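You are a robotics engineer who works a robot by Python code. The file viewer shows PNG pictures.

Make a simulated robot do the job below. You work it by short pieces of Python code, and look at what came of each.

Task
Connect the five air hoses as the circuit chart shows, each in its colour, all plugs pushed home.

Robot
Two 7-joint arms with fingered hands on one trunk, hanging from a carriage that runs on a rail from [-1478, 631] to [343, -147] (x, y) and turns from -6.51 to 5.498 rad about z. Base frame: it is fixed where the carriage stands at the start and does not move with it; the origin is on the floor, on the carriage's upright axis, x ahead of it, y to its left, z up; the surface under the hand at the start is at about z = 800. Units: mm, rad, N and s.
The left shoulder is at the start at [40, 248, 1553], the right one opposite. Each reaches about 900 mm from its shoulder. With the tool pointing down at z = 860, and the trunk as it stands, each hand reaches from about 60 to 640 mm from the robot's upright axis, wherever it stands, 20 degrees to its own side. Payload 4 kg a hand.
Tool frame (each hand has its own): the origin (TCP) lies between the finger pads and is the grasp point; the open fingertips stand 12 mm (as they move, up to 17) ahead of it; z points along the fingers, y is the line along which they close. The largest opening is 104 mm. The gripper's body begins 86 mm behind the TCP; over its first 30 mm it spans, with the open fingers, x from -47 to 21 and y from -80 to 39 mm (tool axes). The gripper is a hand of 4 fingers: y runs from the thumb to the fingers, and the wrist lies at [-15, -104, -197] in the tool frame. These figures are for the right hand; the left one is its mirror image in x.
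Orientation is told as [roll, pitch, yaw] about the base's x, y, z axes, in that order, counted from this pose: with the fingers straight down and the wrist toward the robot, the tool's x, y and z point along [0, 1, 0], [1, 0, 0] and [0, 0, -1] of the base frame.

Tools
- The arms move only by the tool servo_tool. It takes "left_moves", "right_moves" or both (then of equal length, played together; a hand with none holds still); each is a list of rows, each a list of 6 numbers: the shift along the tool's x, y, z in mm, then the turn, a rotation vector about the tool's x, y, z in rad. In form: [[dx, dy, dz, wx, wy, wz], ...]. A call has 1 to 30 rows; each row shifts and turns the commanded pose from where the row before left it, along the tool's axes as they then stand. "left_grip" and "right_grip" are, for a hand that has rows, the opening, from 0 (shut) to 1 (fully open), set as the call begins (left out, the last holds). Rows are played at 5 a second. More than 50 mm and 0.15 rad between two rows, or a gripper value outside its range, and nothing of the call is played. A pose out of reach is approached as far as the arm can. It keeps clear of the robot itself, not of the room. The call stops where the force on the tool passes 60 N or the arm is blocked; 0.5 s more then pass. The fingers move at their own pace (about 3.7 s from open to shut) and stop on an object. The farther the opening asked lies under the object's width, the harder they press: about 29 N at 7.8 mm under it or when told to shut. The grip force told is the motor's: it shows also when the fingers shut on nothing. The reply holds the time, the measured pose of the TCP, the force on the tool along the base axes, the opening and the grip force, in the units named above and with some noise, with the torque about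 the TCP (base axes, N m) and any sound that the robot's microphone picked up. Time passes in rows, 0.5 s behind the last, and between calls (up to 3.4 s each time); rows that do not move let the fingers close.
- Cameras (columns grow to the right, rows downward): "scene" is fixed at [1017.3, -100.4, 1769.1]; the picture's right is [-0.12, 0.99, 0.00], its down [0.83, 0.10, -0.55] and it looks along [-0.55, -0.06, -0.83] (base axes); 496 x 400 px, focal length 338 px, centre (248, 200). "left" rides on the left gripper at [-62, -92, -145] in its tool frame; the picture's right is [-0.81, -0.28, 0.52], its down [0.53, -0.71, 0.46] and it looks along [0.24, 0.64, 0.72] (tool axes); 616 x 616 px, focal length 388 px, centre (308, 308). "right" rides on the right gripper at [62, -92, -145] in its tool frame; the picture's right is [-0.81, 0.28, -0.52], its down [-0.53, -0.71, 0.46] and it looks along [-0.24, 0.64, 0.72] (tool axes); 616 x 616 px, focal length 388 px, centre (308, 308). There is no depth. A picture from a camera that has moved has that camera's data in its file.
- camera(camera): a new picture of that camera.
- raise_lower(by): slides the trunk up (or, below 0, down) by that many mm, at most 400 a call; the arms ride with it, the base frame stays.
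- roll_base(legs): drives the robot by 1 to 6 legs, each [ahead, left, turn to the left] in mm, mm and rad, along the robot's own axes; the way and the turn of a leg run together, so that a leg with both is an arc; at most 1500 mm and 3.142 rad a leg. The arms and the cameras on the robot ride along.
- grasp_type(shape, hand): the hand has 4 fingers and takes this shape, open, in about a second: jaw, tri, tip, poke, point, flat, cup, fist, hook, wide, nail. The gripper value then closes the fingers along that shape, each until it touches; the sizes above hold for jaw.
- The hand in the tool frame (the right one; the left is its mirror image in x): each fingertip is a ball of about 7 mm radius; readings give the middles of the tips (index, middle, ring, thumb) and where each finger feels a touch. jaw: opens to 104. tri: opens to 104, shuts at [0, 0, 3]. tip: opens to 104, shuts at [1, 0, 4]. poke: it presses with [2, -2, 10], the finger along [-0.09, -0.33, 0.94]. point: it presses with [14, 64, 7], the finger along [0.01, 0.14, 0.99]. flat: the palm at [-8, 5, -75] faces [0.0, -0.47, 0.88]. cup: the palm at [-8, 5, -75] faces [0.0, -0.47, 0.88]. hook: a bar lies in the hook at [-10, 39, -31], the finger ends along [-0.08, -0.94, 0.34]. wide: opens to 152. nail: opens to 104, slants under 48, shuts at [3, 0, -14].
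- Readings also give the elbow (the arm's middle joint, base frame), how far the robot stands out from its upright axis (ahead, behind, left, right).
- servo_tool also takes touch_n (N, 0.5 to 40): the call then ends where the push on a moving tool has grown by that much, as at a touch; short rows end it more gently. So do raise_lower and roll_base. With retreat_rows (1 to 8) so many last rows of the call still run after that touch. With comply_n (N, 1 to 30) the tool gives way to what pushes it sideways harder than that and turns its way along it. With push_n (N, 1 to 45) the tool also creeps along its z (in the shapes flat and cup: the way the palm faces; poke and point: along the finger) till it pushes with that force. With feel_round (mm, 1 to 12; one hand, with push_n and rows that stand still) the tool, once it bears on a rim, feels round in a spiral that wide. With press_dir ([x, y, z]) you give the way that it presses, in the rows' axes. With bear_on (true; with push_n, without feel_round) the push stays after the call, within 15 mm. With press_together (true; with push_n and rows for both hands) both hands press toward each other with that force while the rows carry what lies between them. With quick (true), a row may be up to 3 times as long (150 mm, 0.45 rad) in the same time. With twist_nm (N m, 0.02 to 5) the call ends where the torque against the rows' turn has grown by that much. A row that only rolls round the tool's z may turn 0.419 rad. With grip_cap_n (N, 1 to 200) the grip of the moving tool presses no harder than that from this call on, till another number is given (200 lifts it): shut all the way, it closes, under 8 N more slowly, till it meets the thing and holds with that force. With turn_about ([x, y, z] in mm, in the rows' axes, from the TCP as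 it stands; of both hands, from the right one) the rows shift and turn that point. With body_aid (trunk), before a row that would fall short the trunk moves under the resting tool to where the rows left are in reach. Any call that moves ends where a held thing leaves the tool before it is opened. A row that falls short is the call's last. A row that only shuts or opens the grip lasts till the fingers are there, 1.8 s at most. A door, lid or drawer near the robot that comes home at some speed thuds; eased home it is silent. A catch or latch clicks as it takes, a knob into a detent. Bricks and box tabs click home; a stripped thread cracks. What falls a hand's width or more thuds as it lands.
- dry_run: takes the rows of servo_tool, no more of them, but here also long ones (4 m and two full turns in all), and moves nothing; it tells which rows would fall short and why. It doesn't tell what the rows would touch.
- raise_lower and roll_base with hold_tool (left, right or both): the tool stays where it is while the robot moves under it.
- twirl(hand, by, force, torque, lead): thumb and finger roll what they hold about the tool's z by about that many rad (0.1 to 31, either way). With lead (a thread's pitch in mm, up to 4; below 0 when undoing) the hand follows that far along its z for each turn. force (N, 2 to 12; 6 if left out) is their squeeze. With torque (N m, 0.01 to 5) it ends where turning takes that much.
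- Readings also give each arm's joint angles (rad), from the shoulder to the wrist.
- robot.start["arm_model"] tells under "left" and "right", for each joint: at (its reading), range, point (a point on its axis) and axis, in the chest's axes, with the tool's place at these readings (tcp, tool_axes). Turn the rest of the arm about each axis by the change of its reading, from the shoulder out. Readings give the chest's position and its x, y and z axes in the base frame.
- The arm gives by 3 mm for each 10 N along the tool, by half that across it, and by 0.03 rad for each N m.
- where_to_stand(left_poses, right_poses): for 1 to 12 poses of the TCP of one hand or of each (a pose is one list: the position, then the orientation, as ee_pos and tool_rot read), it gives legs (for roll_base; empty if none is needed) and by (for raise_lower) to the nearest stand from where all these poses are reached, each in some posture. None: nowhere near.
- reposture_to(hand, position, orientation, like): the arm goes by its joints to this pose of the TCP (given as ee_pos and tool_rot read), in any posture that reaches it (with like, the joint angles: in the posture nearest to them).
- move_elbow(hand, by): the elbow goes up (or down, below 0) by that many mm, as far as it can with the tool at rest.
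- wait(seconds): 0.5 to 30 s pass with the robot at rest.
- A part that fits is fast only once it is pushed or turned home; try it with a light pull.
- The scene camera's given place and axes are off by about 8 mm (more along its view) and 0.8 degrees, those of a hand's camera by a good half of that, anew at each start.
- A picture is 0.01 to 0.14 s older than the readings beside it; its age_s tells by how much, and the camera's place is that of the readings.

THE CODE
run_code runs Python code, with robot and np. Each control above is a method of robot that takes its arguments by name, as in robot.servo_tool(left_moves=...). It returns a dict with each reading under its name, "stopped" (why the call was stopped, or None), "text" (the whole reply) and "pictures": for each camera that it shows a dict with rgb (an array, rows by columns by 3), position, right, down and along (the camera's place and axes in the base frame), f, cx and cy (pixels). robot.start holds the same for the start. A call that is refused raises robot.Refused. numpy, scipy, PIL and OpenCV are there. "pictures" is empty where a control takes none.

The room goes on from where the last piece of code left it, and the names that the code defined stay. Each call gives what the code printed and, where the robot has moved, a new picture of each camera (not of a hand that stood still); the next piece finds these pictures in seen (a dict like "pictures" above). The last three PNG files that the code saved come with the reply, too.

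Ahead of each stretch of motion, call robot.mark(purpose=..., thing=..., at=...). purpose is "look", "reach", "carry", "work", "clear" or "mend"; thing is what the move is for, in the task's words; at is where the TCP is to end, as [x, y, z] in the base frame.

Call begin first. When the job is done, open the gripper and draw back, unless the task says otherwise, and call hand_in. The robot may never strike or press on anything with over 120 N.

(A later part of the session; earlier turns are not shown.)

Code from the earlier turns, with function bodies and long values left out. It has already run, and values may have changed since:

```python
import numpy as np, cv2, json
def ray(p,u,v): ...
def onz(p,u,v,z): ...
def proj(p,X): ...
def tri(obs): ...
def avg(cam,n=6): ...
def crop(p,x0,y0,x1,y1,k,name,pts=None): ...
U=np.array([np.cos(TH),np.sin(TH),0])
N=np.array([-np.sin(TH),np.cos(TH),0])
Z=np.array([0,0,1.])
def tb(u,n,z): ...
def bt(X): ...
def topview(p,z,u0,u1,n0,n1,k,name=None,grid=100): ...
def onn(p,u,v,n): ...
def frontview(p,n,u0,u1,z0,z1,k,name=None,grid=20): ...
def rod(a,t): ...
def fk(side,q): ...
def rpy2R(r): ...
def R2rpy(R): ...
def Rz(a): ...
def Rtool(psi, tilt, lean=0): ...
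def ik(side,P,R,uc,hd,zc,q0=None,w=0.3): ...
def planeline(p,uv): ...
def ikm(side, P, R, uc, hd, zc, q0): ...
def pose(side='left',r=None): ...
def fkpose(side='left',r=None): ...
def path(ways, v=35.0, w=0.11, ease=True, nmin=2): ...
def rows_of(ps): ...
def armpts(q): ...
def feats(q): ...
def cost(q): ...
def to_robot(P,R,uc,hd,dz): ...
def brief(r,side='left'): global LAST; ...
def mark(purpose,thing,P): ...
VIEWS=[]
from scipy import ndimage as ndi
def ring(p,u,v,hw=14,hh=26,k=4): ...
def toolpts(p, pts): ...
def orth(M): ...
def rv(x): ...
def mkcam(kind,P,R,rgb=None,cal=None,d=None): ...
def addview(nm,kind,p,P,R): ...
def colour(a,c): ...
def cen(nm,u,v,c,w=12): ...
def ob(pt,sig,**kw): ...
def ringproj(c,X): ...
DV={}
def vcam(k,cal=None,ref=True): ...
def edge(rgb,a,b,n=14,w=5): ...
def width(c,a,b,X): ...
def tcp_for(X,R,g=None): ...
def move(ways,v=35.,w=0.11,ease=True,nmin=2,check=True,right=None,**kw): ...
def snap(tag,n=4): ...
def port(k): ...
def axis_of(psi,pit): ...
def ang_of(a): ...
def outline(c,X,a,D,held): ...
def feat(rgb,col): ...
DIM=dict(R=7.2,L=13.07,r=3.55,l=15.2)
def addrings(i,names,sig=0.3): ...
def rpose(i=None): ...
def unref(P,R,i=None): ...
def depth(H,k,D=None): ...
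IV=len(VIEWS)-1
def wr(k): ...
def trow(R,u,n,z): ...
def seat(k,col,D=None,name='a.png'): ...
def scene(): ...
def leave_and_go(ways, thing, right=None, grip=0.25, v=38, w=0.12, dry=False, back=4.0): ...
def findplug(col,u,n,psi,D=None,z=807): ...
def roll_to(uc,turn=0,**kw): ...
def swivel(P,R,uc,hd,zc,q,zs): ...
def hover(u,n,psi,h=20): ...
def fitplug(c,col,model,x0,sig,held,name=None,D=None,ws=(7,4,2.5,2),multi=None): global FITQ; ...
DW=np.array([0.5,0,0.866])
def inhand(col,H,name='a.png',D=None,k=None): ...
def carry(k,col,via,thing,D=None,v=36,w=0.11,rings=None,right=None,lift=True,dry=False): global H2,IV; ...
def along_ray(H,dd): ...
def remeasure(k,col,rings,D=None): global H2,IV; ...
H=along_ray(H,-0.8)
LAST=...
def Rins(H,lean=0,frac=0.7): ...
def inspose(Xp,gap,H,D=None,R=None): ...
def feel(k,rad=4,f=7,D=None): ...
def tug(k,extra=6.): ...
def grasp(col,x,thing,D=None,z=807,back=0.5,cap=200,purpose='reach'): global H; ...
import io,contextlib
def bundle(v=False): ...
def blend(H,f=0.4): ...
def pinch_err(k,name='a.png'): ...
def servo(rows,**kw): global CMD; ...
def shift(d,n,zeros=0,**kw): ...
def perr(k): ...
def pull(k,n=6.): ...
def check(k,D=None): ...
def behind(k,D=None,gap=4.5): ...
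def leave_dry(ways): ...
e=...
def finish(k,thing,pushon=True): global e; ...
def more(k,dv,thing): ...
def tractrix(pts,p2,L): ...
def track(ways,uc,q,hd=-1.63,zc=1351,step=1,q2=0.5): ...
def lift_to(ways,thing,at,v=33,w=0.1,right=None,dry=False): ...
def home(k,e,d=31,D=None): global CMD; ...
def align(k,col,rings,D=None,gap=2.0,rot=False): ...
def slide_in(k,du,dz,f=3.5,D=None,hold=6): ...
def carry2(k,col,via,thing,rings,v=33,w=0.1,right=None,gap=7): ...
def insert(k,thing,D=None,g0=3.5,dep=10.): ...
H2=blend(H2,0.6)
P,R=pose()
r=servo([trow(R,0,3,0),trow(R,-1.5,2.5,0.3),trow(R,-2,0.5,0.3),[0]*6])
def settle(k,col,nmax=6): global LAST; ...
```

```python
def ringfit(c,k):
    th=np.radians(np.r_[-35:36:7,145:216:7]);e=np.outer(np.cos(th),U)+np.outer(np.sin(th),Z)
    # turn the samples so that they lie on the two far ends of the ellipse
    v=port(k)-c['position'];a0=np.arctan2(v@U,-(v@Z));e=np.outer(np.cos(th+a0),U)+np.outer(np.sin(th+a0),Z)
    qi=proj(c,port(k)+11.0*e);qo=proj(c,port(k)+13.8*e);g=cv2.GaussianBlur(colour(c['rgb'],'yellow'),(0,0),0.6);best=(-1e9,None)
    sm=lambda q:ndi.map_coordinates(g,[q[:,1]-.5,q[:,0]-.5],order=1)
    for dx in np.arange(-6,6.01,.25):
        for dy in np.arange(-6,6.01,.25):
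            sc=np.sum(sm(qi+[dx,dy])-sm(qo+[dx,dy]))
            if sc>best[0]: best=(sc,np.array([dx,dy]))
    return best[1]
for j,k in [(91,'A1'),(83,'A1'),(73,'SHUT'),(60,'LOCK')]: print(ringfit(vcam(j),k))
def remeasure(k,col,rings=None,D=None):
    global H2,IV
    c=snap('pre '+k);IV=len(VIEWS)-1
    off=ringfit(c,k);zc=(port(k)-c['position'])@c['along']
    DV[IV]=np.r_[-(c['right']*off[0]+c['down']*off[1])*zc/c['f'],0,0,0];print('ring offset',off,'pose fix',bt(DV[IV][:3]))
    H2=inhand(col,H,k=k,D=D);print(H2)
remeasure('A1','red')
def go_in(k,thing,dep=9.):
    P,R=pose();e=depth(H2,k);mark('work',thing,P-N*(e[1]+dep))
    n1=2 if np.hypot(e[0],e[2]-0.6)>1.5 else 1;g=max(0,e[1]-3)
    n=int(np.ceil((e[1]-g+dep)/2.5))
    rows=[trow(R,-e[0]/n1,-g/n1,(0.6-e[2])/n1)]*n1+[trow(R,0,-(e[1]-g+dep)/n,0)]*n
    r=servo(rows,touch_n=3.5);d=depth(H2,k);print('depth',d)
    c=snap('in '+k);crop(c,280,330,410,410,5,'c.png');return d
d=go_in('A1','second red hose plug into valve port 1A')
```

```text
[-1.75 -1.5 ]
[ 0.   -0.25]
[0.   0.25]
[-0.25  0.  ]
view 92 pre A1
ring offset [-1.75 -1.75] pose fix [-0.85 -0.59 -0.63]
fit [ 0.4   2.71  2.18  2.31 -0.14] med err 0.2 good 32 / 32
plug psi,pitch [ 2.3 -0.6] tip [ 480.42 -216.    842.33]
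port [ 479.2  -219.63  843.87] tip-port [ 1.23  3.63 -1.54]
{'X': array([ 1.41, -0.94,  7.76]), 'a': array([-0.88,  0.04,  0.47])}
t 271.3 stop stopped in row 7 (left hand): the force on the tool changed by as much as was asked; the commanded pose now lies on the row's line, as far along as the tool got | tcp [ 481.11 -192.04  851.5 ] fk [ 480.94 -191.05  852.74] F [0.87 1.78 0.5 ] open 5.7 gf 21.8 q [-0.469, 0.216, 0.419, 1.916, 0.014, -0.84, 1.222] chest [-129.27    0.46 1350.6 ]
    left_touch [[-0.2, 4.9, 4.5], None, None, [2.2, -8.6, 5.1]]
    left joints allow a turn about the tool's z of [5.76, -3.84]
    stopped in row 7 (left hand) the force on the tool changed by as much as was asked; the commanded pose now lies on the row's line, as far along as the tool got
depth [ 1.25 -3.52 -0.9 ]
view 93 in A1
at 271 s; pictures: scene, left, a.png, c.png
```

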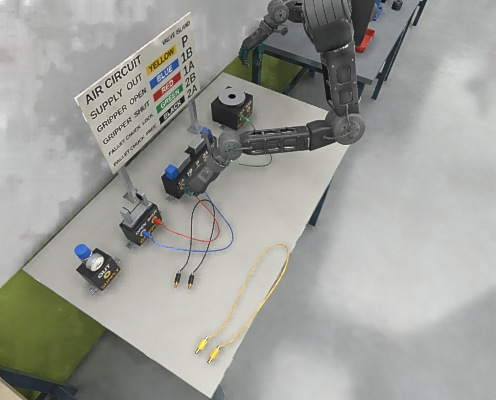

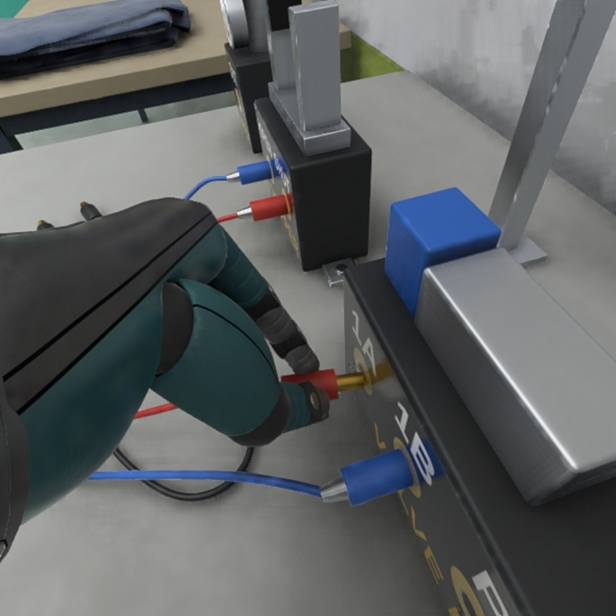

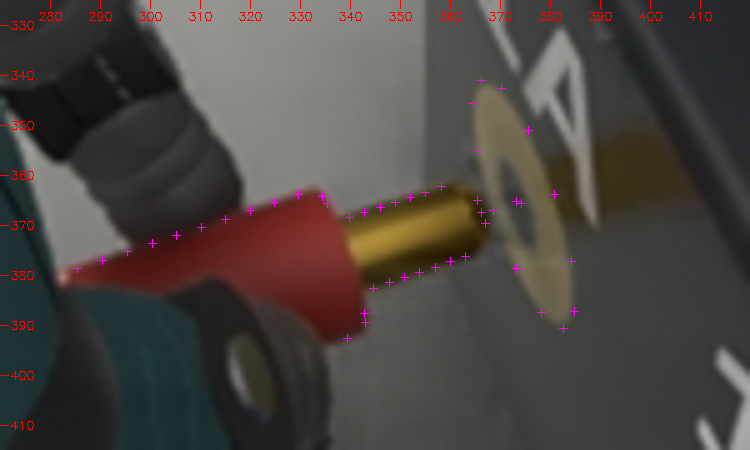

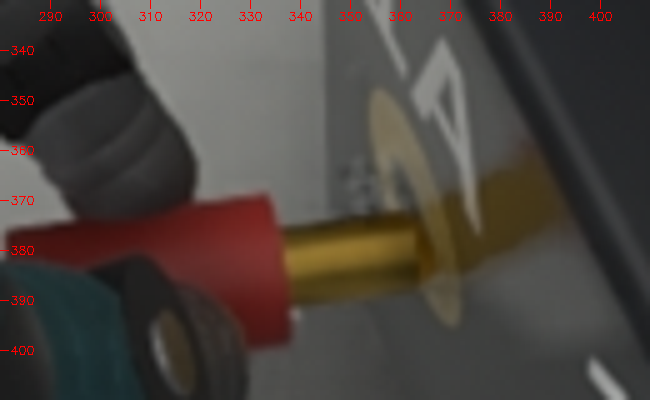

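```python
def sweep_in(k,deg,du,dz,f=2.5,hold=5):
    P,R=pose();n=max(3,int(np.ceil((abs(deg)*0.5+abs(du))/0.8)));Xc=P+R@H2['X']
    ps=[]
    for t in np.linspace(0,1,n+1):
        Rt_=Rz(np.radians(deg)*t)@R;ps.append((Xc+tb(du,0,dz)*t-Rt_@H2['X'],Rt_))
    r=robot.servo_tool(left_moves=rows_of(ps)+[[0]*6]*hold,push_n=f,press_dir=[float(v) for v in ps[n//2][1].T@(-N)]);brief(r);d=depth(H2,k);print('depth',d)
    c=snap('swept '+k);crop(c,280,330,410,410,5,'a.png');return d
d=sweep_in('A1',10,0.3,0.8)
```

```text
t 272.1 stop stopped in row 2 (left hand): the held thing left the tool; the commanded pose is now the measured one | tcp [ 479.55 -192.71  853.1 ] fk [ 480.66 -192.46  852.54] F [ 0.79 -0.32 -0.2 ] open 0.0 gf 17.8 q [-0.464, 0.209, 0.419, 1.915, 0.007, -0.841, 1.223] chest [-129.19    0.27 1350.6 ]
    left joints allow a turn about the tool's z of [5.76, -3.84]
    stopped in row 2 (left hand) the held thing left the tool; the commanded pose is now the measured one
depth [-0.14 -4.19  0.73]
view 94 swept A1
at 272 s; pictures: scene, left, a.png
```

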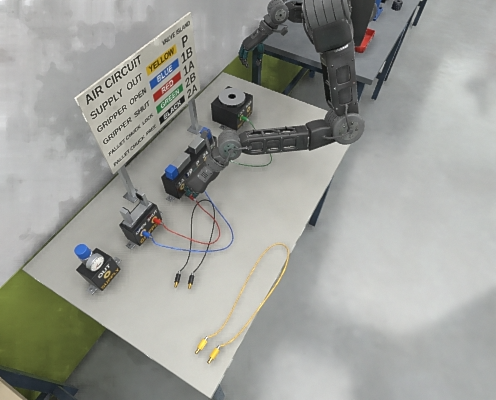

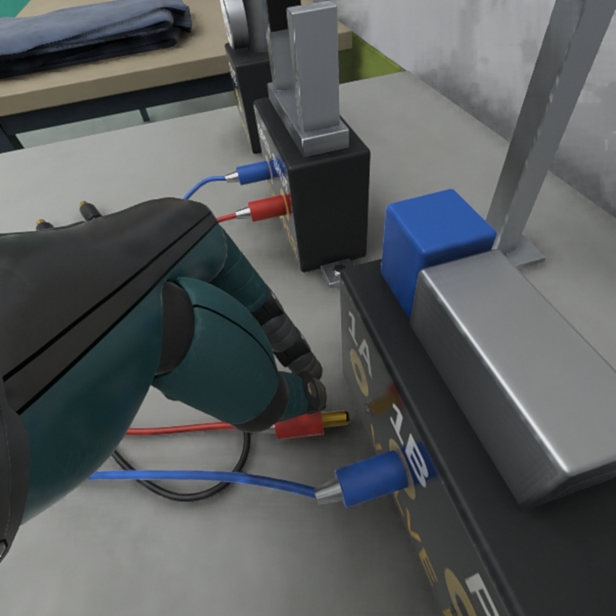

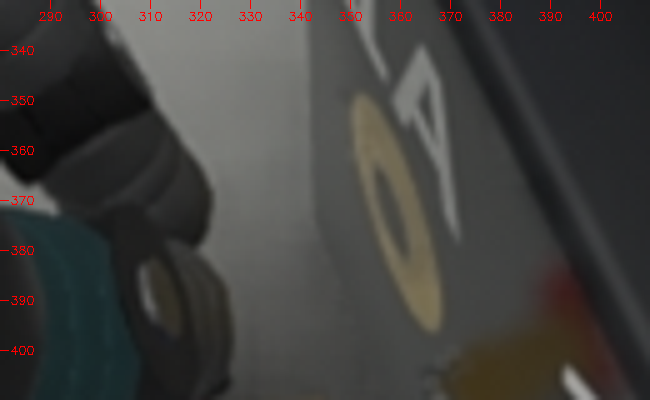

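```python
c=snap('red dropped');X=bt(onz(c,300,426,807));print(X)
xr=fitplug(c,'red',lambda x:(tb(x[0],x[1],807),axis_of(x[2],0)),[X[0],X[1],-7],np.array([8,8,15]),False,'b.png',multi=2,ws=(10,7,4,2.5,2))
assert FITQ>0.55
w=hover(*xr,17);mark('mend','second red hose plug',w[0]-Z*15)
r=move([w],v=6,left_grip=0.22,nmin=7)
x=findplug('red',*xr);print(r['left_fingertips'])
```

```text
view 95 red dropped
[ 478.56 -184.98  807.  ]
fit [ 480.62 -185.33  -11.97] med err 0.22 good 28 / 45
t 273.9 stop None | tcp [ 481.7  -184.51  827.7 ] fk [ 481.96 -183.72  826.09] F [ 0.37  0.16 -0.3 ] open 23.3 gf 0.1 q [-0.565, 0.403, 0.375, 1.791, 0.323, -0.599, 1.077] chest [-129.34    0.1  1350.6 ]
    left joints allow a turn about the tool's z of [5.585, -3.84]
view 96 over red
fit [ 480.94 -185.65  -10.89] med err 0.09 good 32 / 32
[[0.2, 19.5, 4.3], [9.1, -2.4, -47.1], [26.1, -7.1, -55.8], [0.5, -20.0, 2.6]]
at 274 s; pictures: scene, left, b.png, a.png
```

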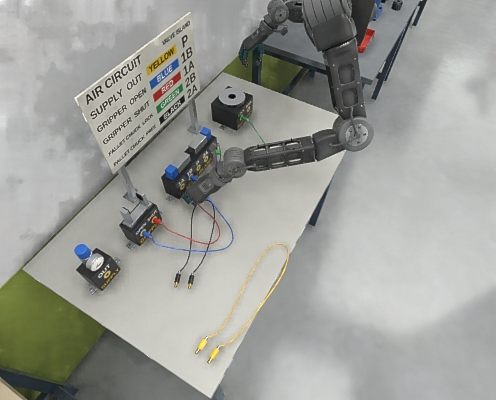

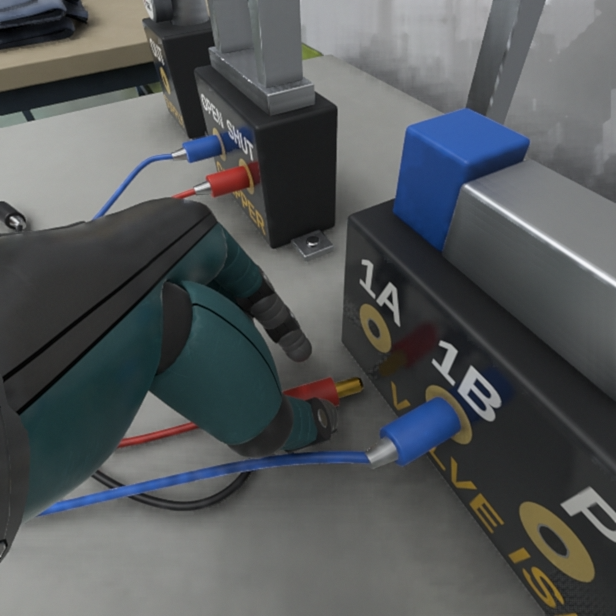

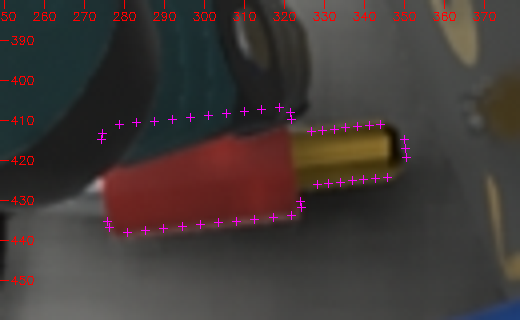

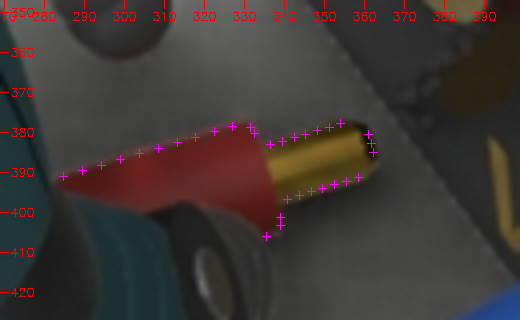

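```python
CAP=14
grasp('red',x,'second red hose plug',purpose='mend',cap=CAP)
assert FITQ>0.7 and LAST['left_grasp_force']>4
P,R=pose();Pi,Ri=inspose(port('A1')+Z*0.6,5,dict(X=H['X']+0.5*DW,a=np.array([-.88,-0.05,.474])))
r=lift_to([(P+tb(0,7,24),R),(Pi+N*6,Ri),(Pi,Ri)],'second red hose plug to valve port 1A',Pi,v=12)
settle('A1','red')
remeasure('A1','red')
```

```text
t 275.7 stop stopped in row 6 (left hand): the force on the tool changed by as much as was asked; the commanded pose now lies on the row's line, as far along as the tool got | tcp [ 482.37 -183.79  812.4 ] fk [ 482.36 -183.36  811.67] F [-0.14 -0.17  1.4 ] open 22.6 gf 0.1 q [-0.546, 0.382, 0.365, 1.745, 0.305, -0.557, 1.07] chest [-129.43    0.06 1350.6 ]
    left_touch [[4.8, 19.1, 10.2], None, None, None]
    left joints allow a turn about the tool's z of [5.585, -3.665]
    stopped in row 6 (left hand) the force on the tool changed by as much as was asked; the commanded pose now lies on the row's line, as far along as the tool got
bench at [array([ 500.75, -188.63,  800.96])]
t 278.0 stop None | tcp [ 482.15 -184.54  811.9 ] fk [ 482.2  -183.96  811.02] F [-1.31 -1.    4.9 ] open 10.1 gf 14.1 q [-0.545, 0.384, 0.363, 1.742, 0.309, -0.555, 1.068] chest [-129.3     0.01 1350.6 ]
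    left_mean force [-0.4, 0.97, 4.96]
    left_touch [[-1.4, 4.6, 4.1], None, None, [0.8, -9.8, 4.3]]
    right_mean force [0.13, 0.1, -0.19]
    left joints allow a turn about the tool's z of [5.585, -3.665]
[[-1.2, 9.3, 3.8], [8.8, -2.3, -58.9], [24.8, -4.0, -65.5], [0.5, -14.4, 2.3]]
view 97 gripped red
fit [ 479.77 -185.82  -13.83] med err 0.2 good 31 / 32
{'X': array([ 0.99, -2.01,  5.13]), 'a': array([-0.86, -0.04,  0.51])} depth 4.933376004575156
9 rows every row is in reach

t 280.3 stop None | tcp [ 480.82 -184.99  851.  ] fk [ 480.54 -184.65  851.23] F [-0.09 -0.8   0.1 ] open 10.6 gf 6.3 q [-0.496, 0.215, 0.419, 1.915, -0.01, -0.805, 1.29] chest [-130.69   -0.8  1352.1 ]
    left_touch [[-1.0, 4.6, 4.2], None, None, [-0.1, -9.0, 3.8]]
    left joints allow a turn about the tool's z of [5.76, -3.84]
[ 152.58  192.41 1061.3 ]
view 98 w
280.8 [-23.75  -3.    18.72] 6.3 [0.1, -15.2, 2.8]
view 99 w
281.3 [-23.82  -3.12  18.51] 6.6 [0.1, -15.2, 2.8]
view 100 pre A1
ring offset [ 1.25 -0.5 ] pose fix [-0.02  0.64 -0.12]
fit [-0.07  0.51  2.51 -2.02  0.05] med err 0.19 good 31 / 32
plug psi,pitch [0.  1.2] tip [ 478.69 -214.24  845.7 ]
port [ 479.2  -219.63  843.87] tip-port [-0.5   5.39  1.83]
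{'X': array([ 1.3 , -2.08,  5.53]), 'a': array([-0.89, -0.04,  0.46])}
at 281 s; pictures: scene, left, a.png
```

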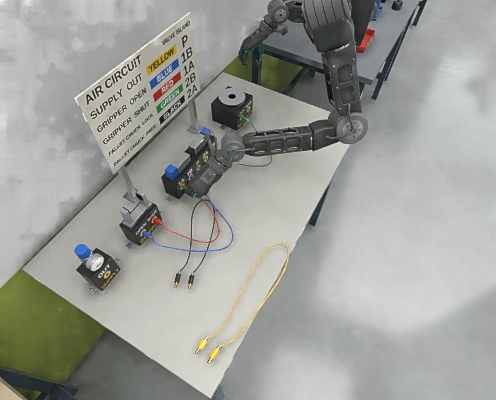

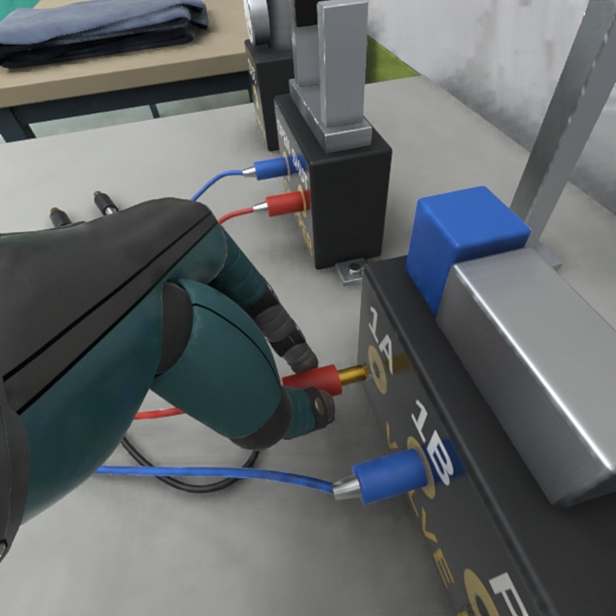

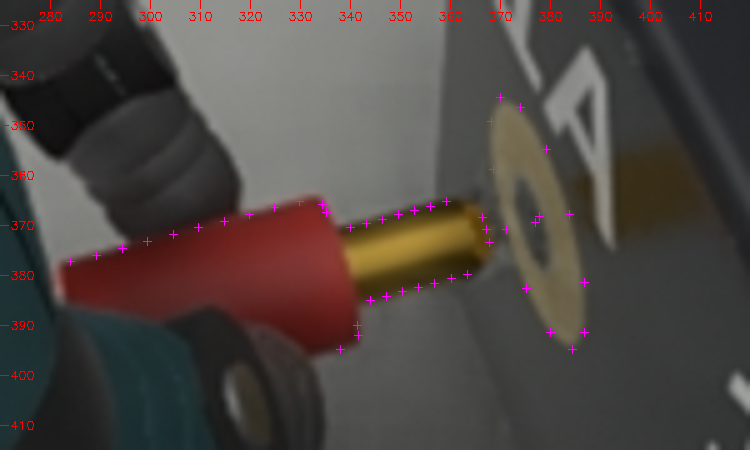

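```python
d=go_in('A1','second red hose plug into valve port 1A')
if d[1]<-5: finish('A1','second red hose plug home in valve port 1A',pushon=d[1]>-9.5)
```

```text
t 283.2 stop stopped in row 6 (left hand): the force on the tool changed by as much as was asked; the commanded pose now lies on the row's line, as far along as the tool got | tcp [ 480.8  -195.12  849.3 ] fk [ 480.49 -195.06  848.7 ] F [-0.82  1.93 -0.8 ] open 10.5 gf 10.0 q [-0.463, 0.209, 0.407, 1.895, -0.026, -0.813, 1.288] chest [-130.86   -0.66 1352.1 ]
    left_touch [[0.7, 5.0, 4.1], None, None, [0.1, -8.8, 3.3]]
    left joints allow a turn about the tool's z of [5.76, -3.84]
    stopped in row 6 (left hand) the force on the tool changed by as much as was asked; the commanded pose now lies on the row's line, as far along as the tool got
depth [-0.44 -4.69  0.43]
view 101 in A1
at 283 s; pictures: scene, left, c.png
```

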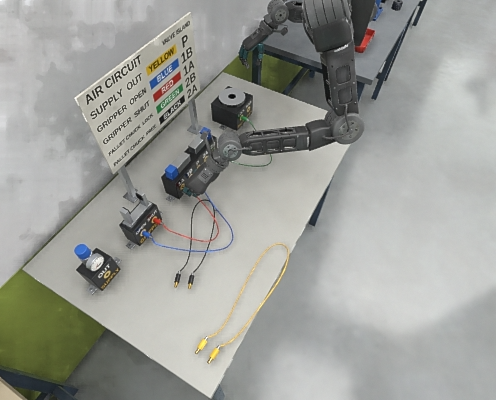

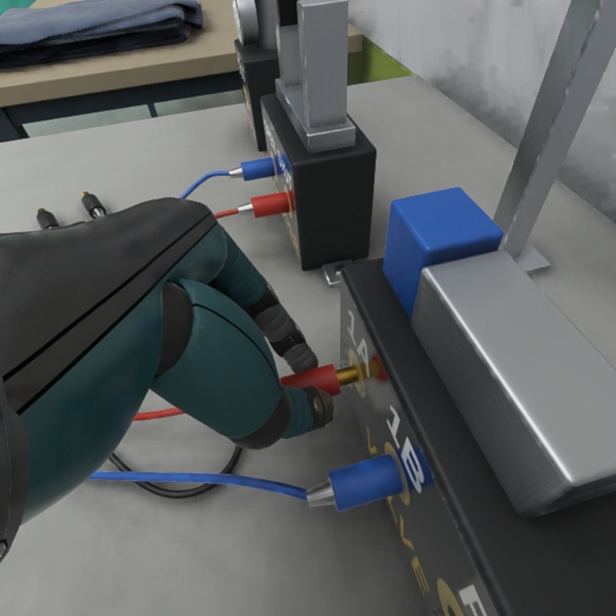

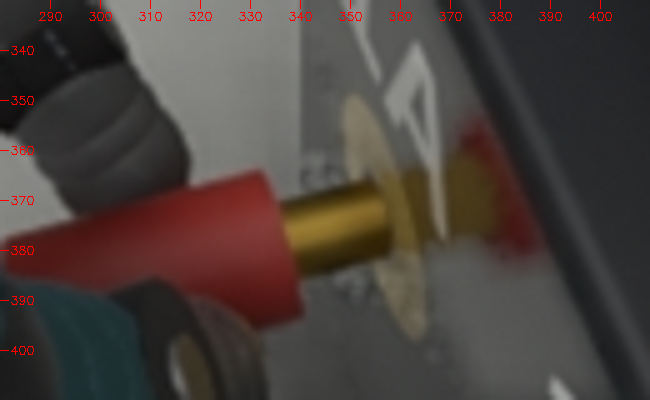

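```python
def finish(k,thing,pushon=True):
    global e
    if pushon:
        d=depth(H2,k);F=bt(LAST['left_contact_force'])
        r=shift(tb(0.4*F[0],-(11+d[1])-5.5,0.3*F[2]),5,touch_n=8,grip_cap_n=22);d=depth(H2,k);print('depth',d)
        assert d[1]<-9.3
    mark('work',thing,port(k)+tb(0,34,3))
    e=behind(k)
    assert abs(e[0])<5 and abs(e[2])<6 and 35<e[1]<47
    r=home(k,e)
    if 'snap' in str(r.get('heard')):
        mark('work',thing,port(k)+tb(0,19,3));check(k)
finish('A1','second red hose plug home in valve port 1A')
```

```text
t 285.0 stop stopped in row 5 (left hand): the force on the tool changed by as much as was asked; the commanded pose now lies on the row's line, as far along as the tool got | tcp [ 481.84 -199.35  848.4 ] fk [ 480.37 -199.99  849.69] F [0.24 4.02 1.3 ] open 9.2 gf 21.7 q [-0.449, 0.206, 0.401, 1.892, -0.037, -0.82, 1.286] chest [-130.76   -0.4  1352.1 ]
    left_touch [[-1.8, 5.9, 4.3], None, None, [0.0, -9.5, 2.9]]
    left joints allow a turn about the tool's z of [5.76, -3.84]
    stopped in row 5 (left hand) the force on the tool changed by as much as was asked; the commanded pose now lies on the row's line, as far along as the tool got
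depth [ 0.62 -8.91 -0.57]
Traceback (most recent call last):
  File "code108", line 14, in <module>
    finish('A1','second red hose plug home in valve port 1A')
    ~~~~~~^^^^^^^^^^^^^^^^^^^^^^^^^^^^^^^^^^^^^^^^^^^^^^^^^^^
  File "code108", line 7, in finish
    assert d[1]<-9.3
           ^^^^^^^^^
AssertionError
at 285 s; pictures: scene, left
```

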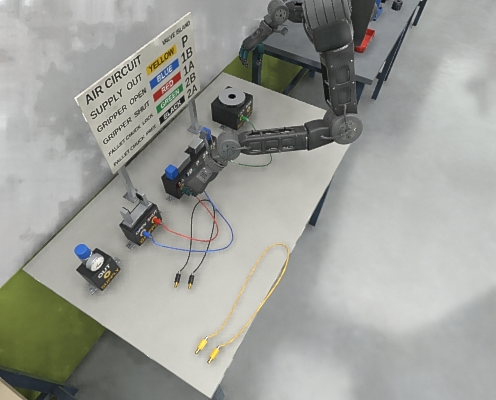

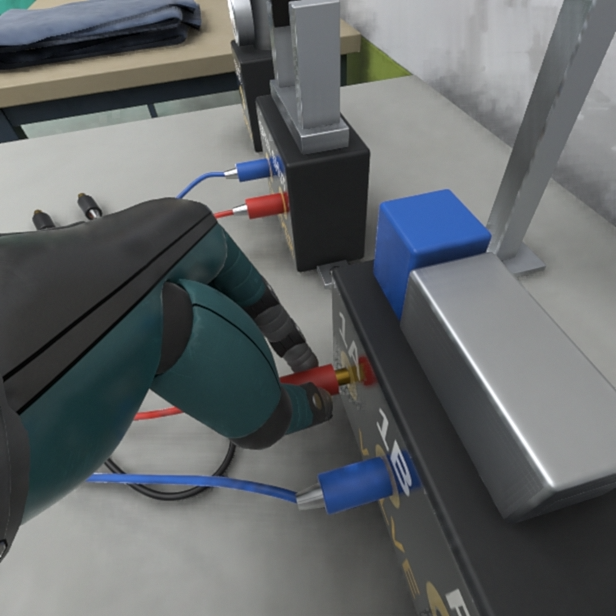

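```python
def finish(k,thing,pushon=True):
    global e
    d=depth(H2,k)
    if pushon:
        F=bt(LAST['left_contact_force'])
        r=shift(tb(0.4*F[0],-(11+d[1])-5.5,0.3*F[2]),5,touch_n=9,grip_cap_n=22);d=depth(H2,k);print('depth',d)
    assert d[1]<-8.3
    mark('work',thing,port(k)+tb(0,34,3))
    e=behind(k,gap=max(4.5,15+d[1]))
    assert abs(e[0])<5 and abs(e[2])<6 and 35<e[1]<47
    r=home(k,e)
    if 'snap' in str(r.get('heard')):
        mark('work',thing,port(k)+tb(0,19,3));check(k)
finish('A1','second red hose plug home in valve port 1A',False)
cs=scene();topview(cs,805,0,950,-260,220,1.4,'c.png',50)
```

```text
t 288.6 stop None | tcp [ 479.06 -179.33  847.9 ] fk [ 478.18 -180.96  847.72] F [0.34 0.47 0.  ] open 22.3 gf 0.0 q [-0.525, 0.227, 0.424, 1.906, 0.04, -0.745, 1.26] chest [-130.78   -0.84 1352.1 ]
    left joints allow a turn about the tool's z of [5.76, -3.84]
view 102 behind A1
pinch - port [-0.46 39.21  0.87]
t 292.1 stop None | tcp [ 482.08 -187.17  837.7 ] fk [ 481.19 -188.55  838.31] F [ 5.39 30.9   0.  ] open 2.8 gf 29.1 q [-0.457, 0.208, 0.403, 1.864, -0.012, -0.785, 1.262] chest [-129.2     3.86 1352.7 ]
    left_mean force [17.37, 25.86, -0.89]
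    left_touch [[-4.4, 1.7, -0.5], None, None, None]
    right_mean force [0.03, 0.24, -0.01]
    left joints allow a turn about the tool's z of [5.76, -3.84]
    heard snap
F [ 5.82 30.6  -0.89] M at hole (Nmm) [ 75. -24. -30.] tips [-2.5, 0.9, 1.1] [7.6, 2.8, -2.9]
view 103 home A1
t 294.5 stop None | tcp [ 479.37 -202.47  845.2 ] fk [ 479.35 -202.33  845.21] F [ 0.03  0.45 -1.1 ] open 24.0 gf 0.0 q [-0.463, 0.223, 0.396, 1.874, 0.003, -0.77, 1.269] chest [-130.17   -1.01 1352.2 ]
    left joints allow a turn about the tool's z of [5.76, -3.84]
pinch - port [-0.14 16.07 -1.83]
t 297.0 stop None | tcp [ 478.71 -200.68  846.4 ] fk [ 478.95 -203.2   846.66] F [ 0.21 -7.63  0.7 ] open 7.5 gf 29.0 q [-0.471, 0.222, 0.4, 1.88, 0.01, -0.761, 1.267] chest [-129.98   -2.46 1351.9 ]
    left_mean force [-2.41, -7.22, -0.12]
    left_touch [[-0.9, 6.7, 2.1], None, None, [-1.1, -6.7, 2.3]]
    right_mean force [0.24, -0.18, 0.07]
    left joints allow a turn about the tool's z of [5.76, -3.84]
F [ 0.62 -7.59 -0.12] M at hole (Nmm) [20. -8. 19.] tips [-0.9, 11.0, 3.2] [-1.1, -11.3, 2.1]
view 104 pull A1
at 297 s; pictures: scene, left, b.png, a.png, c.png
```

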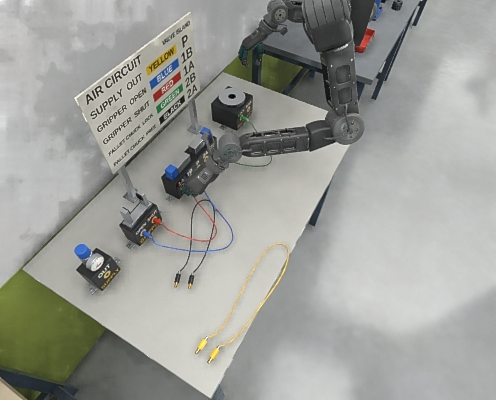

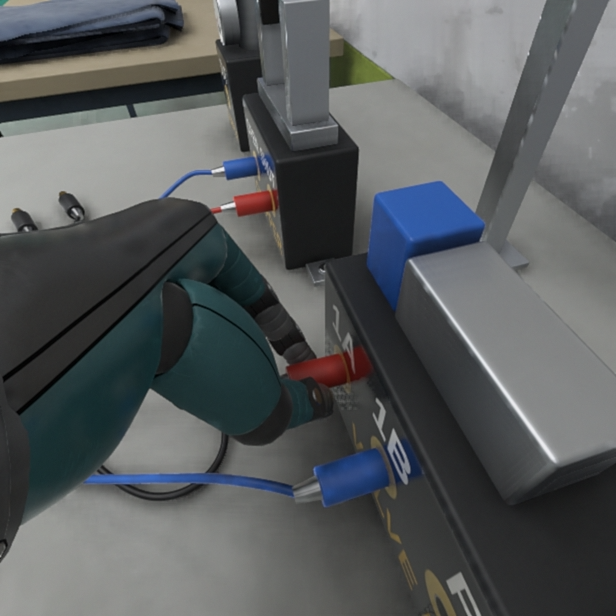

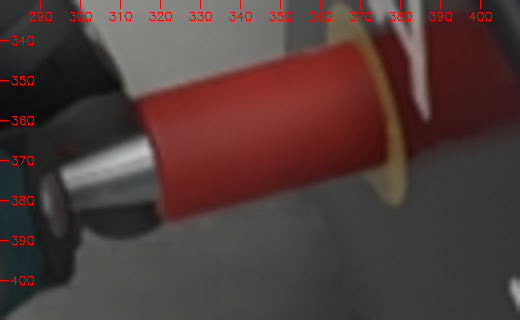

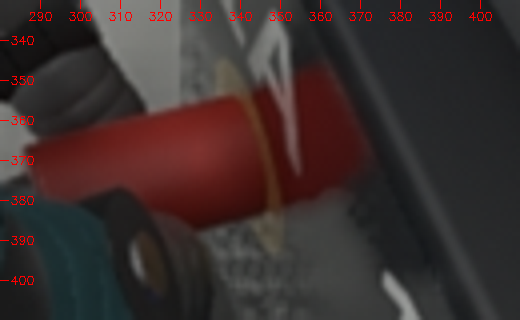

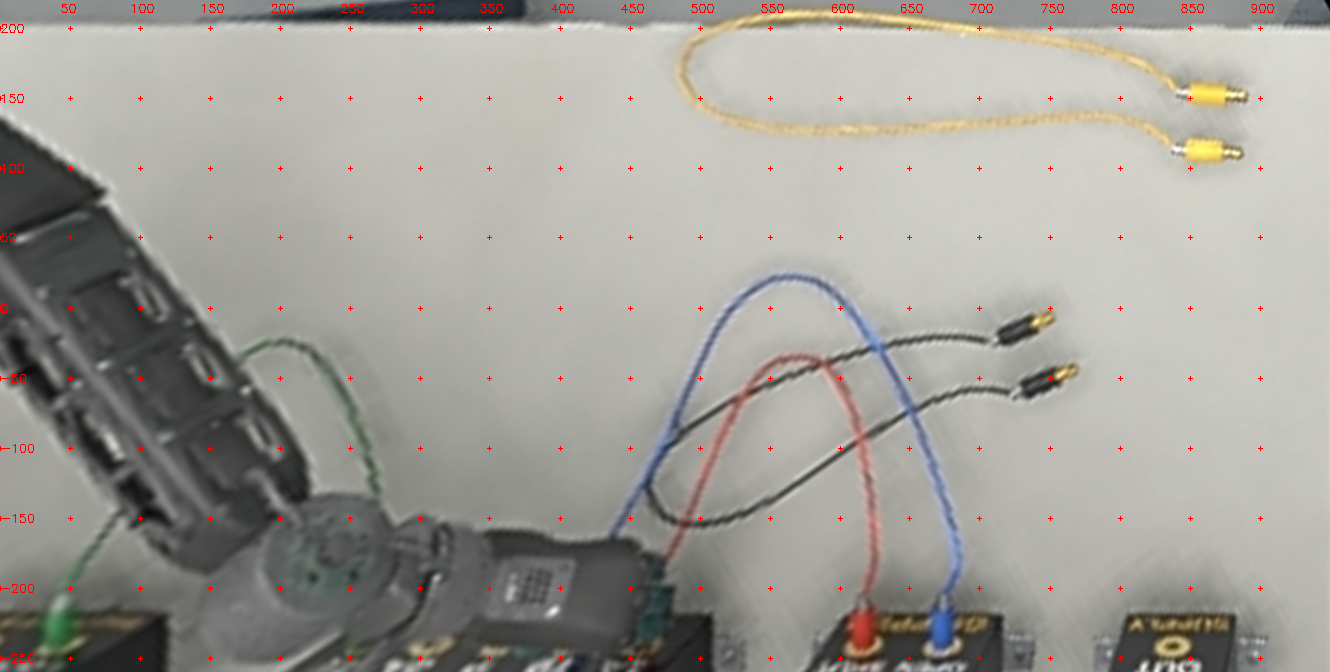

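```python
for uc in(-130,-60,0,60,130):
  for k,(u,n,z,psi) in dict(k1=(727,-15,812,113),k2=(745,-51,812,113),A2=(335,-195,847,0),FREE=(24,-195,847,0),y=(862,113,812,87),y2=(864,154,812,87),P=(383,-195,847,0),OUT=(844,-195,847,0)).items():
        q,e_,el,m=ikm('left',tb(u,n,z),Rtool(psi,30),uc,-1.63,1351,[0,.1,.5,1.5,-0.8,-1.2,2.3])
        if e_<3: print(uc,k,q,el.round(),round(m,2))
def rframe(p,yaw):
    A=np.array(LAST['chest axes']).T;C=np.array(LAST['chest position']);return np.r_[(C+A@[p[0],p[1],0])[:2],p[2]],A@rpy2R([0,0,yaw])
RP=[rframe((285,-330,930),0),rframe((157,-526,965),-0.6)];print([bt(w[0]) for w in RP])
print(robot.dry_run(right_moves=rows_of(path([pose('right')]+RP)))['text'])
```

```text
-130 A2 [-0.71  0.54 -0.07  2.13 -0.44 -0.99  2.09] [ 220.  252. 1120.] 0.38
-130 FREE [-0.58  0.2  -0.87  2.01 -1.13 -1.47  2.36] [ 103.  212. 1071.] 0.5
-130 P [-0.68  0.35  0.13  2.07 -0.3  -0.85  1.77] [ 171.  242. 1096.] 0.44
-60 k1 [ 0.63  0.21  1.35  0.86 -1.44 -1.31  2.51] [ 341. -100. 1104.] 0.49
-60 k2 [ 0.72  0.33  1.34  0.57 -1.53 -1.33  2.66] [ 381.  -99. 1133.] 0.34
-60 A2 [-0.69  0.56 -0.29  2.18 -0.61 -1.14  2.22] [ 289.  248. 1116.] 0.33
-60 FREE [-0.57  0.06 -0.98  1.87 -1.24 -1.53  2.41] [ 128.  195. 1067.] 0.46
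-60 y [ 0.33  0.69  0.98  0.43 -0.82 -0.91  2.24] [ 431.   36. 1135.] 0.4
-60 y2 [ 0.28  0.72  1.07  0.41 -0.82 -0.85  2.2 ] [ 434.   53. 1139.] 0.38
-60 P [-0.72  0.5  -0.11  2.15 -0.5  -1.01  2.09] [ 275.  253. 1115.] 0.36
-60 OUT [ 0.3   0.72  0.4   0.63  0.78 -0.51  0.39] [ 429.   31. 1134.] 0.6
0 k1 [ 0.48  0.01  1.22  1.18 -1.27 -1.41  2.44] [ 330.  -93. 1068.] 0.41
0 k2 [ 0.62  0.06  1.3   1.   -1.43 -1.37  2.52] [ 358. -119. 1093.] 0.46
0 A2 [-0.67  0.48 -0.44  2.19 -0.76 -1.22  2.25] [ 321.  245. 1103.] 0.32
0 FREE [-0.54 -0.06 -1.07  1.71 -1.3  -1.59  2.47] [ 153.  175. 1067.] 0.35
0 y [ 0.08  0.42  0.99  0.99 -0.64 -1.1   2.12] [ 408.   62. 1068.] 0.83
0 y2 [ 0.06  0.43  1.1   0.98 -0.64 -1.03  2.05] [ 407.   72. 1068.] 0.83
0 P [-0.68  0.56 -0.33  2.19 -0.64 -1.16  2.24] [ 348.  246. 1115.] 0.33
0 OUT [-0.07  0.75  0.29  1.07  0.63 -0.52  0.94] [ 465.  111. 1117.] 1.04
60 k1 [ 0.23 -0.08  0.95  1.4  -1.03 -1.6   2.49] [ 337.  -41. 1038.] 0.32
60 k2 [ 0.38 -0.07  1.02  1.26 -1.16 -1.55  2.52] [ 358.  -80. 1055.] 0.34
60 A2 [-0.62  0.42 -0.62  2.16 -0.88 -1.33  2.31] [ 364.  233. 1090.] 0.35
60 FREE [-0.49 -0.18 -1.16  1.52 -1.31 -1.66  2.55] [ 180.  147. 1068.] 0.22
60 y [-0.11  0.28  0.92  1.29 -0.54 -1.22  2.16] [ 410.   98. 1046.] 0.68
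60 y2 [-0.17  0.29  0.98  1.28 -0.49 -1.17  2.12] [ 408.  117. 1049.] 0.7
60 P [-0.65  0.49 -0.49  2.19 -0.78 -1.26  2.28] [ 386.  240. 1101.] 0.33
60 OUT [-0.24  0.62  0.39  1.36  0.43 -0.61  1.1 ] [ 483.  144. 1095.] 0.92
130 k1 [ 0.02 -0.17  0.76  1.61 -0.91 -1.73  2.58] [ 356.    7. 1028.] 0.23
130 k2 [ 0.16 -0.16  0.8   1.49 -1.   -1.71  2.59] [ 374.  -31. 1034.] 0.24
130 A2 [-0.58  0.31 -0.78  2.09 -1.02 -1.43  2.34] [ 399.  220. 1076.] 0.42
130 FREE [-0.41 -0.34 -1.27  1.25 -1.24 -1.76  2.68] [ 212.  103. 1076.] 0.06
130 y [-0.32  0.18  0.8   1.55 -0.46 -1.34  2.27] [ 426.  148. 1045.] 0.58
130 y2 [-0.38  0.18  0.86  1.55 -0.4  -1.28  2.25] [ 421.  167. 1052.] 0.58
130 P [-0.59  0.41 -0.69  2.15 -0.91 -1.39  2.34] [ 433.  225. 1084.] 0.37
130 OUT [-0.37  0.49  0.42  1.61  0.25 -0.69  1.23] [ 506.  172. 1079.] 0.78
[array([-344.39, -382.12,  930.  ]), array([-572.08, -327.8 ,  965.  ])]
every row is in reach
right fingertips at the last pose, as now bent (base frame): [[-664.0, -97.0, 962.0], [-678.0, -88.0, 962.0], [-691.0, -78.0, 966.0], [-641.0, -57.0, 963.0]]
at 297 s; pictures: scene
```

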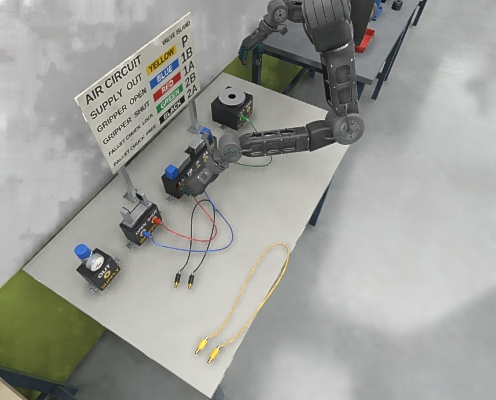

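```python
for nm,obs in dict(jawFar=[(5,469,87),(68,386,46),(6,372,96)],jawNear=[(68,497,119),(69,433,118),(73,432,110)]).items():
    X,res=tri([(vcam(i),u,v) for i,u,v in obs]);print(nm,bt(X),np.abs(res).max(),bt(onn(vcam(obs[0][0]),*obs[0][1:],-237)))
RP=[rframe((265,-335,925),0),rframe((157,-526,965),-0.6)]
r=leave_and_go([(tb(520,-110,895),Rtool(30,30)),(tb(580,-35,895),Rtool(80,30))],'black hose plug',right=RP,grip=0.23);print(bt(r['left_elbow']),bt(r['right_ee_pos']),bt(r['right_elbow']))
mark('reach','black hose plug',tb(727,-15,812))
r=roll_to(10)
c=snap('high over black')
```

```text
jawFar [ 698.49 -233.1   961.92] 5.213516243757681 [ 703.67 -237.    959.87]
jawNear [ 608.5  -218.77  970.52] 25.51988428816412 [ 629.92 -237.    959.8 ]
20 rows every row is in reach

t 301.5 stop None | tcp [579.69 -35.11 895.5 ] fk [581.79 -34.12 896.9 ] F [ 0.13 -0.05 -0.5 ] open 26.6 gf 0.0 q [-0.197, 0.208, 0.571, 1.777, -0.525, -1.646, 2.208] chest [-128.47    1.12 1352.6 ]
    left joints allow a turn about the tool's z of [2.443, -3.665]
    right joints allow a turn about the tool's z of [1.92, -3.84]
[ 180.91  106.75 1037.3 ] [-572.94 -327.16  965.  ] [-488.54  124.39 1188.3 ]
t 303.1 stop None | tcp [714.34 -31.09 895.8 ] fk [714.87 -32.78 895.52] F [ 0.18  0.08 -0.2 ] open 26.6 gf 0.0 q [-0.199, 0.208, 0.569, 1.777, -0.525, -1.644, 2.208] chest [   4.71   -1.36 1351.7 ]
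right [-436.   -328.26  964.3 ] [-356.13  117.12 1188.  ] [4.5, -4.0, -1.624]
view 105 high over black
at 303 s; pictures: scene, right, left
```

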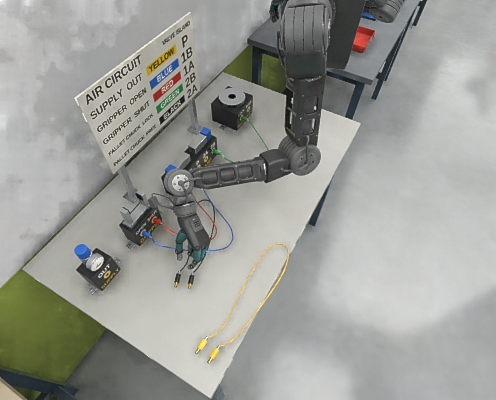

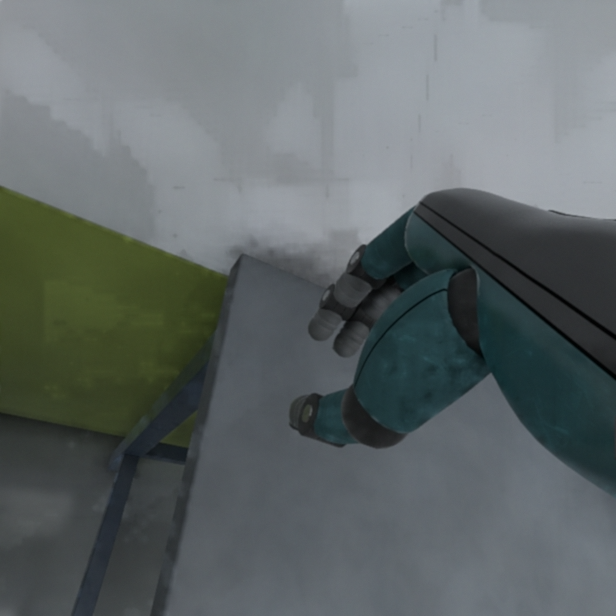

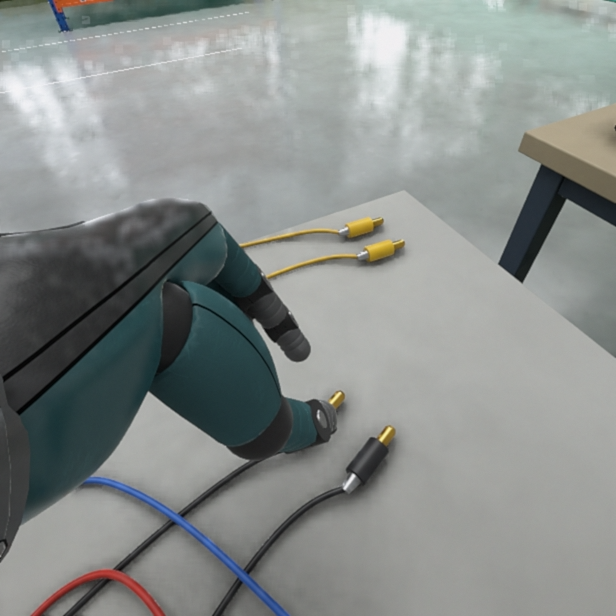

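```python
flat=lambda x:(tb(x[0],x[1],807),axis_of(x[2],0))
X=bt(onz(c,368,460,807));xk2=fitplug(c,'black',lambda x:(tb(x[0],x[1],807),axis_of(x[2],0),dict(DIM,R=x[3])),[X[0],X[1],113,7.2],np.array([8,8,15,1]),False,'b.png',multi=2)
XY=[]
for uv in[(380,250),(360,228)]:
    X=bt(onz(c,*uv,807));XY.append(fitplug(c,'yellow',flat,[X[0],X[1],87],np.array([8,8,15]),False,ws=(3,2,2)))
tip=onz(c,342.5,392.5,807);X=bt(tip-28.3*axis_of(xk2[2],0));print(X)
r=move([hover(X[0],X[1],xk2[2]-1,17)],v=22,w=0.1)
x=findplug('black',X[0],X[1],xk2[2]);print(bt(r['left_elbow']))
```

```text
fit [742.3  -52.2  112.41   6.88] med err 0.16 good 41 / 45
fit [858.4  114.04  86.33] med err 0.22 good 36 / 45
fit [860.05 153.87  83.72] med err 0.66 good 29 / 45
[726.32 -14.25 807.  ]
t 305.0 stop None | tcp [725.53 -14.02 828.2 ] fk [725.21 -16.26 828.36] F [1.08 0.02 0.1 ] open 26.6 gf 0.0 q [0.11, 0.216, 0.661, 1.292, -0.668, -1.744, 2.601] chest [   4.9    -1.28 1351.7 ]
    left joints allow a turn about the tool's z of [3.142, -2.793]
view 106 over black
fit [726.39 -15.42 114.16] med err 0.21 good 30 / 32
[ 356.82   21.28 1043.1 ]
at 305 s; pictures: scene, left, b.png, a.png
```

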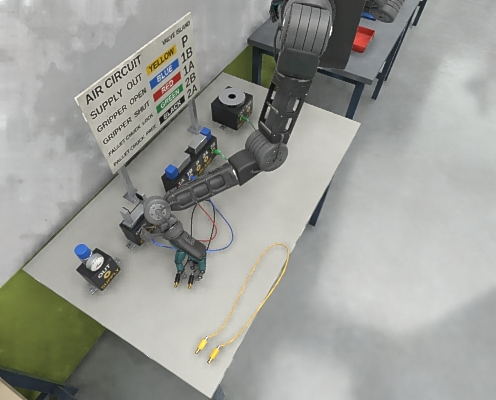

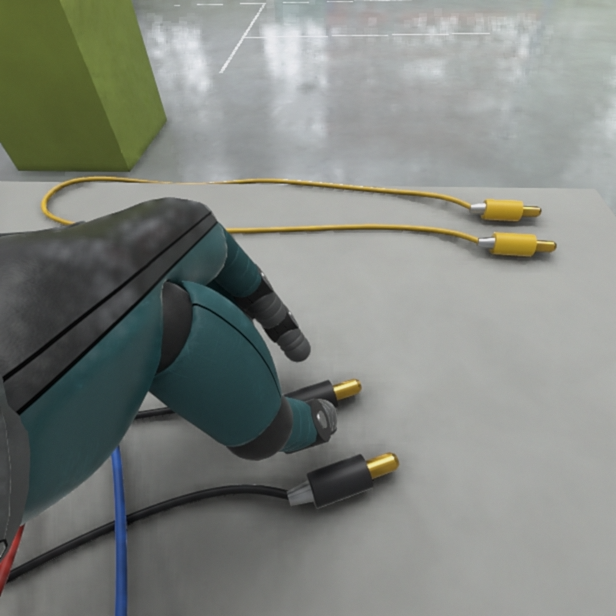

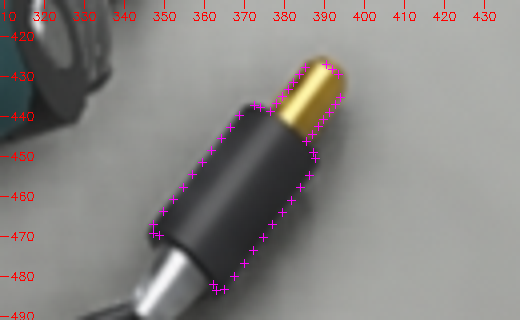

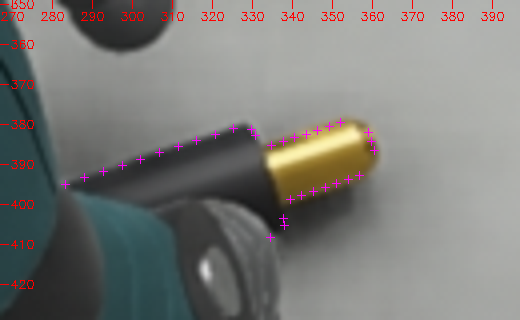

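```python
c=vcam(len(VIEWS)-1)
xk2=fitplug(c,'black',lambda x:(tb(x[0],x[1],807),axis_of(x[2],0),dict(DIM,R=x[3],r=x[4])),[*xk2,3.55],np.array([8,8,15,1,1]),False,'b.png')
XY=[]
for uv in[(515,244),(503,210)]:
    X=bt(onz(c,*uv,807));XY.append(fitplug(c,'yellow',flat,[X[0],X[1],87],np.array([8,8,15]),False,ws=(3,2,2)))
via=[(tb(680,55,850),Rtool(90,30)),(tb(565,72,852),Rtool(60,30)),(tb(460,25,852),Rtool(35,30)),(tb(360,-90,852),Rtool(10,30))]
q=track([hover(*x,0)]+via+[(tb(335,-180,850),Rtool(0,30))],5,LAST['left_joint angles'],q2=0.35)
grasp('black',x,'black hose plug',cap=CAP,D=dict(DIM,R=xk2[3]))
```

```text
fit [742.6  -52.17 112.75   7.03   3.66] med err 0.15 good 44 / 45
fit [858.34 113.34  85.51] med err 0.3 good 42 / 45
fit [860.64 153.76  85.86] med err 0.36 good 42 / 45
max step 0.22  min margin 0.00  min|q6| 0.60 err 0.0 [-0.88  0.02 -0.19  2.22 -0.88 -0.88  1.92]
t 306.8 stop stopped in row 6 (left hand): the force on the tool changed by as much as was asked; the commanded pose now lies on the row's line, as far along as the tool got | tcp [723.95 -17.96 812.1 ] fk [724.77 -17.43 812.38] F [-0.37  0.6  -0.1 ] open 22.6 gf 10.3 q [0.148, 0.222, 0.67, 1.203, -0.679, -1.724, 2.66] chest [   5.03   -1.33 1351.6 ]
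    left_touch [[-0.4, 6.5, 4.0], None, None, [0.0, -6.9, 3.3]]
    left joints allow a turn about the tool's z of [3.316, -2.793]
    stopped in row 6 (left hand) the force on the tool changed by as much as was asked; the commanded pose now lies on the row's line, as far along as the tool got
bench at [array([723.53, -11.09, 808.78]), array([728.22, -23.66, 809.31])]
t 308.5 stop None | tcp [723.6  -17.89 812.6 ] fk [723.89 -17.76 812.55] F [-1.87 -0.47  3.2 ] open 14.5 gf 14.1 q [0.147, 0.22, 0.67, 1.206, -0.679, -1.726, 2.66] chest [   5.07   -1.42 1351.7 ]
    left_mean force [-0.73, -0.05, 3.09]
    left_touch [[-0.7, 7.2, 3.6], None, None, [0.1, -7.0, 2.7]]
    right_mean force [0.17, 0.07, -0.03]
    left joints allow a turn about the tool's z of [3.316, -2.793]
[[-2.2, 11.5, 2.9], [8.0, -3.2, -58.3], [25.7, -4.0, -66.5], [-1.1, -12.3, 2.0]]
view 107 gripped black
fit [726.07 -16.47 112.32] med err 0.37 good 25 / 32
{'X': array([0.36, 0.37, 6.26]), 'a': array([-0.86, -0.02,  0.5 ])} depth 5.606380815642089
at 309 s; pictures: scene, left, b.png, a.png
```

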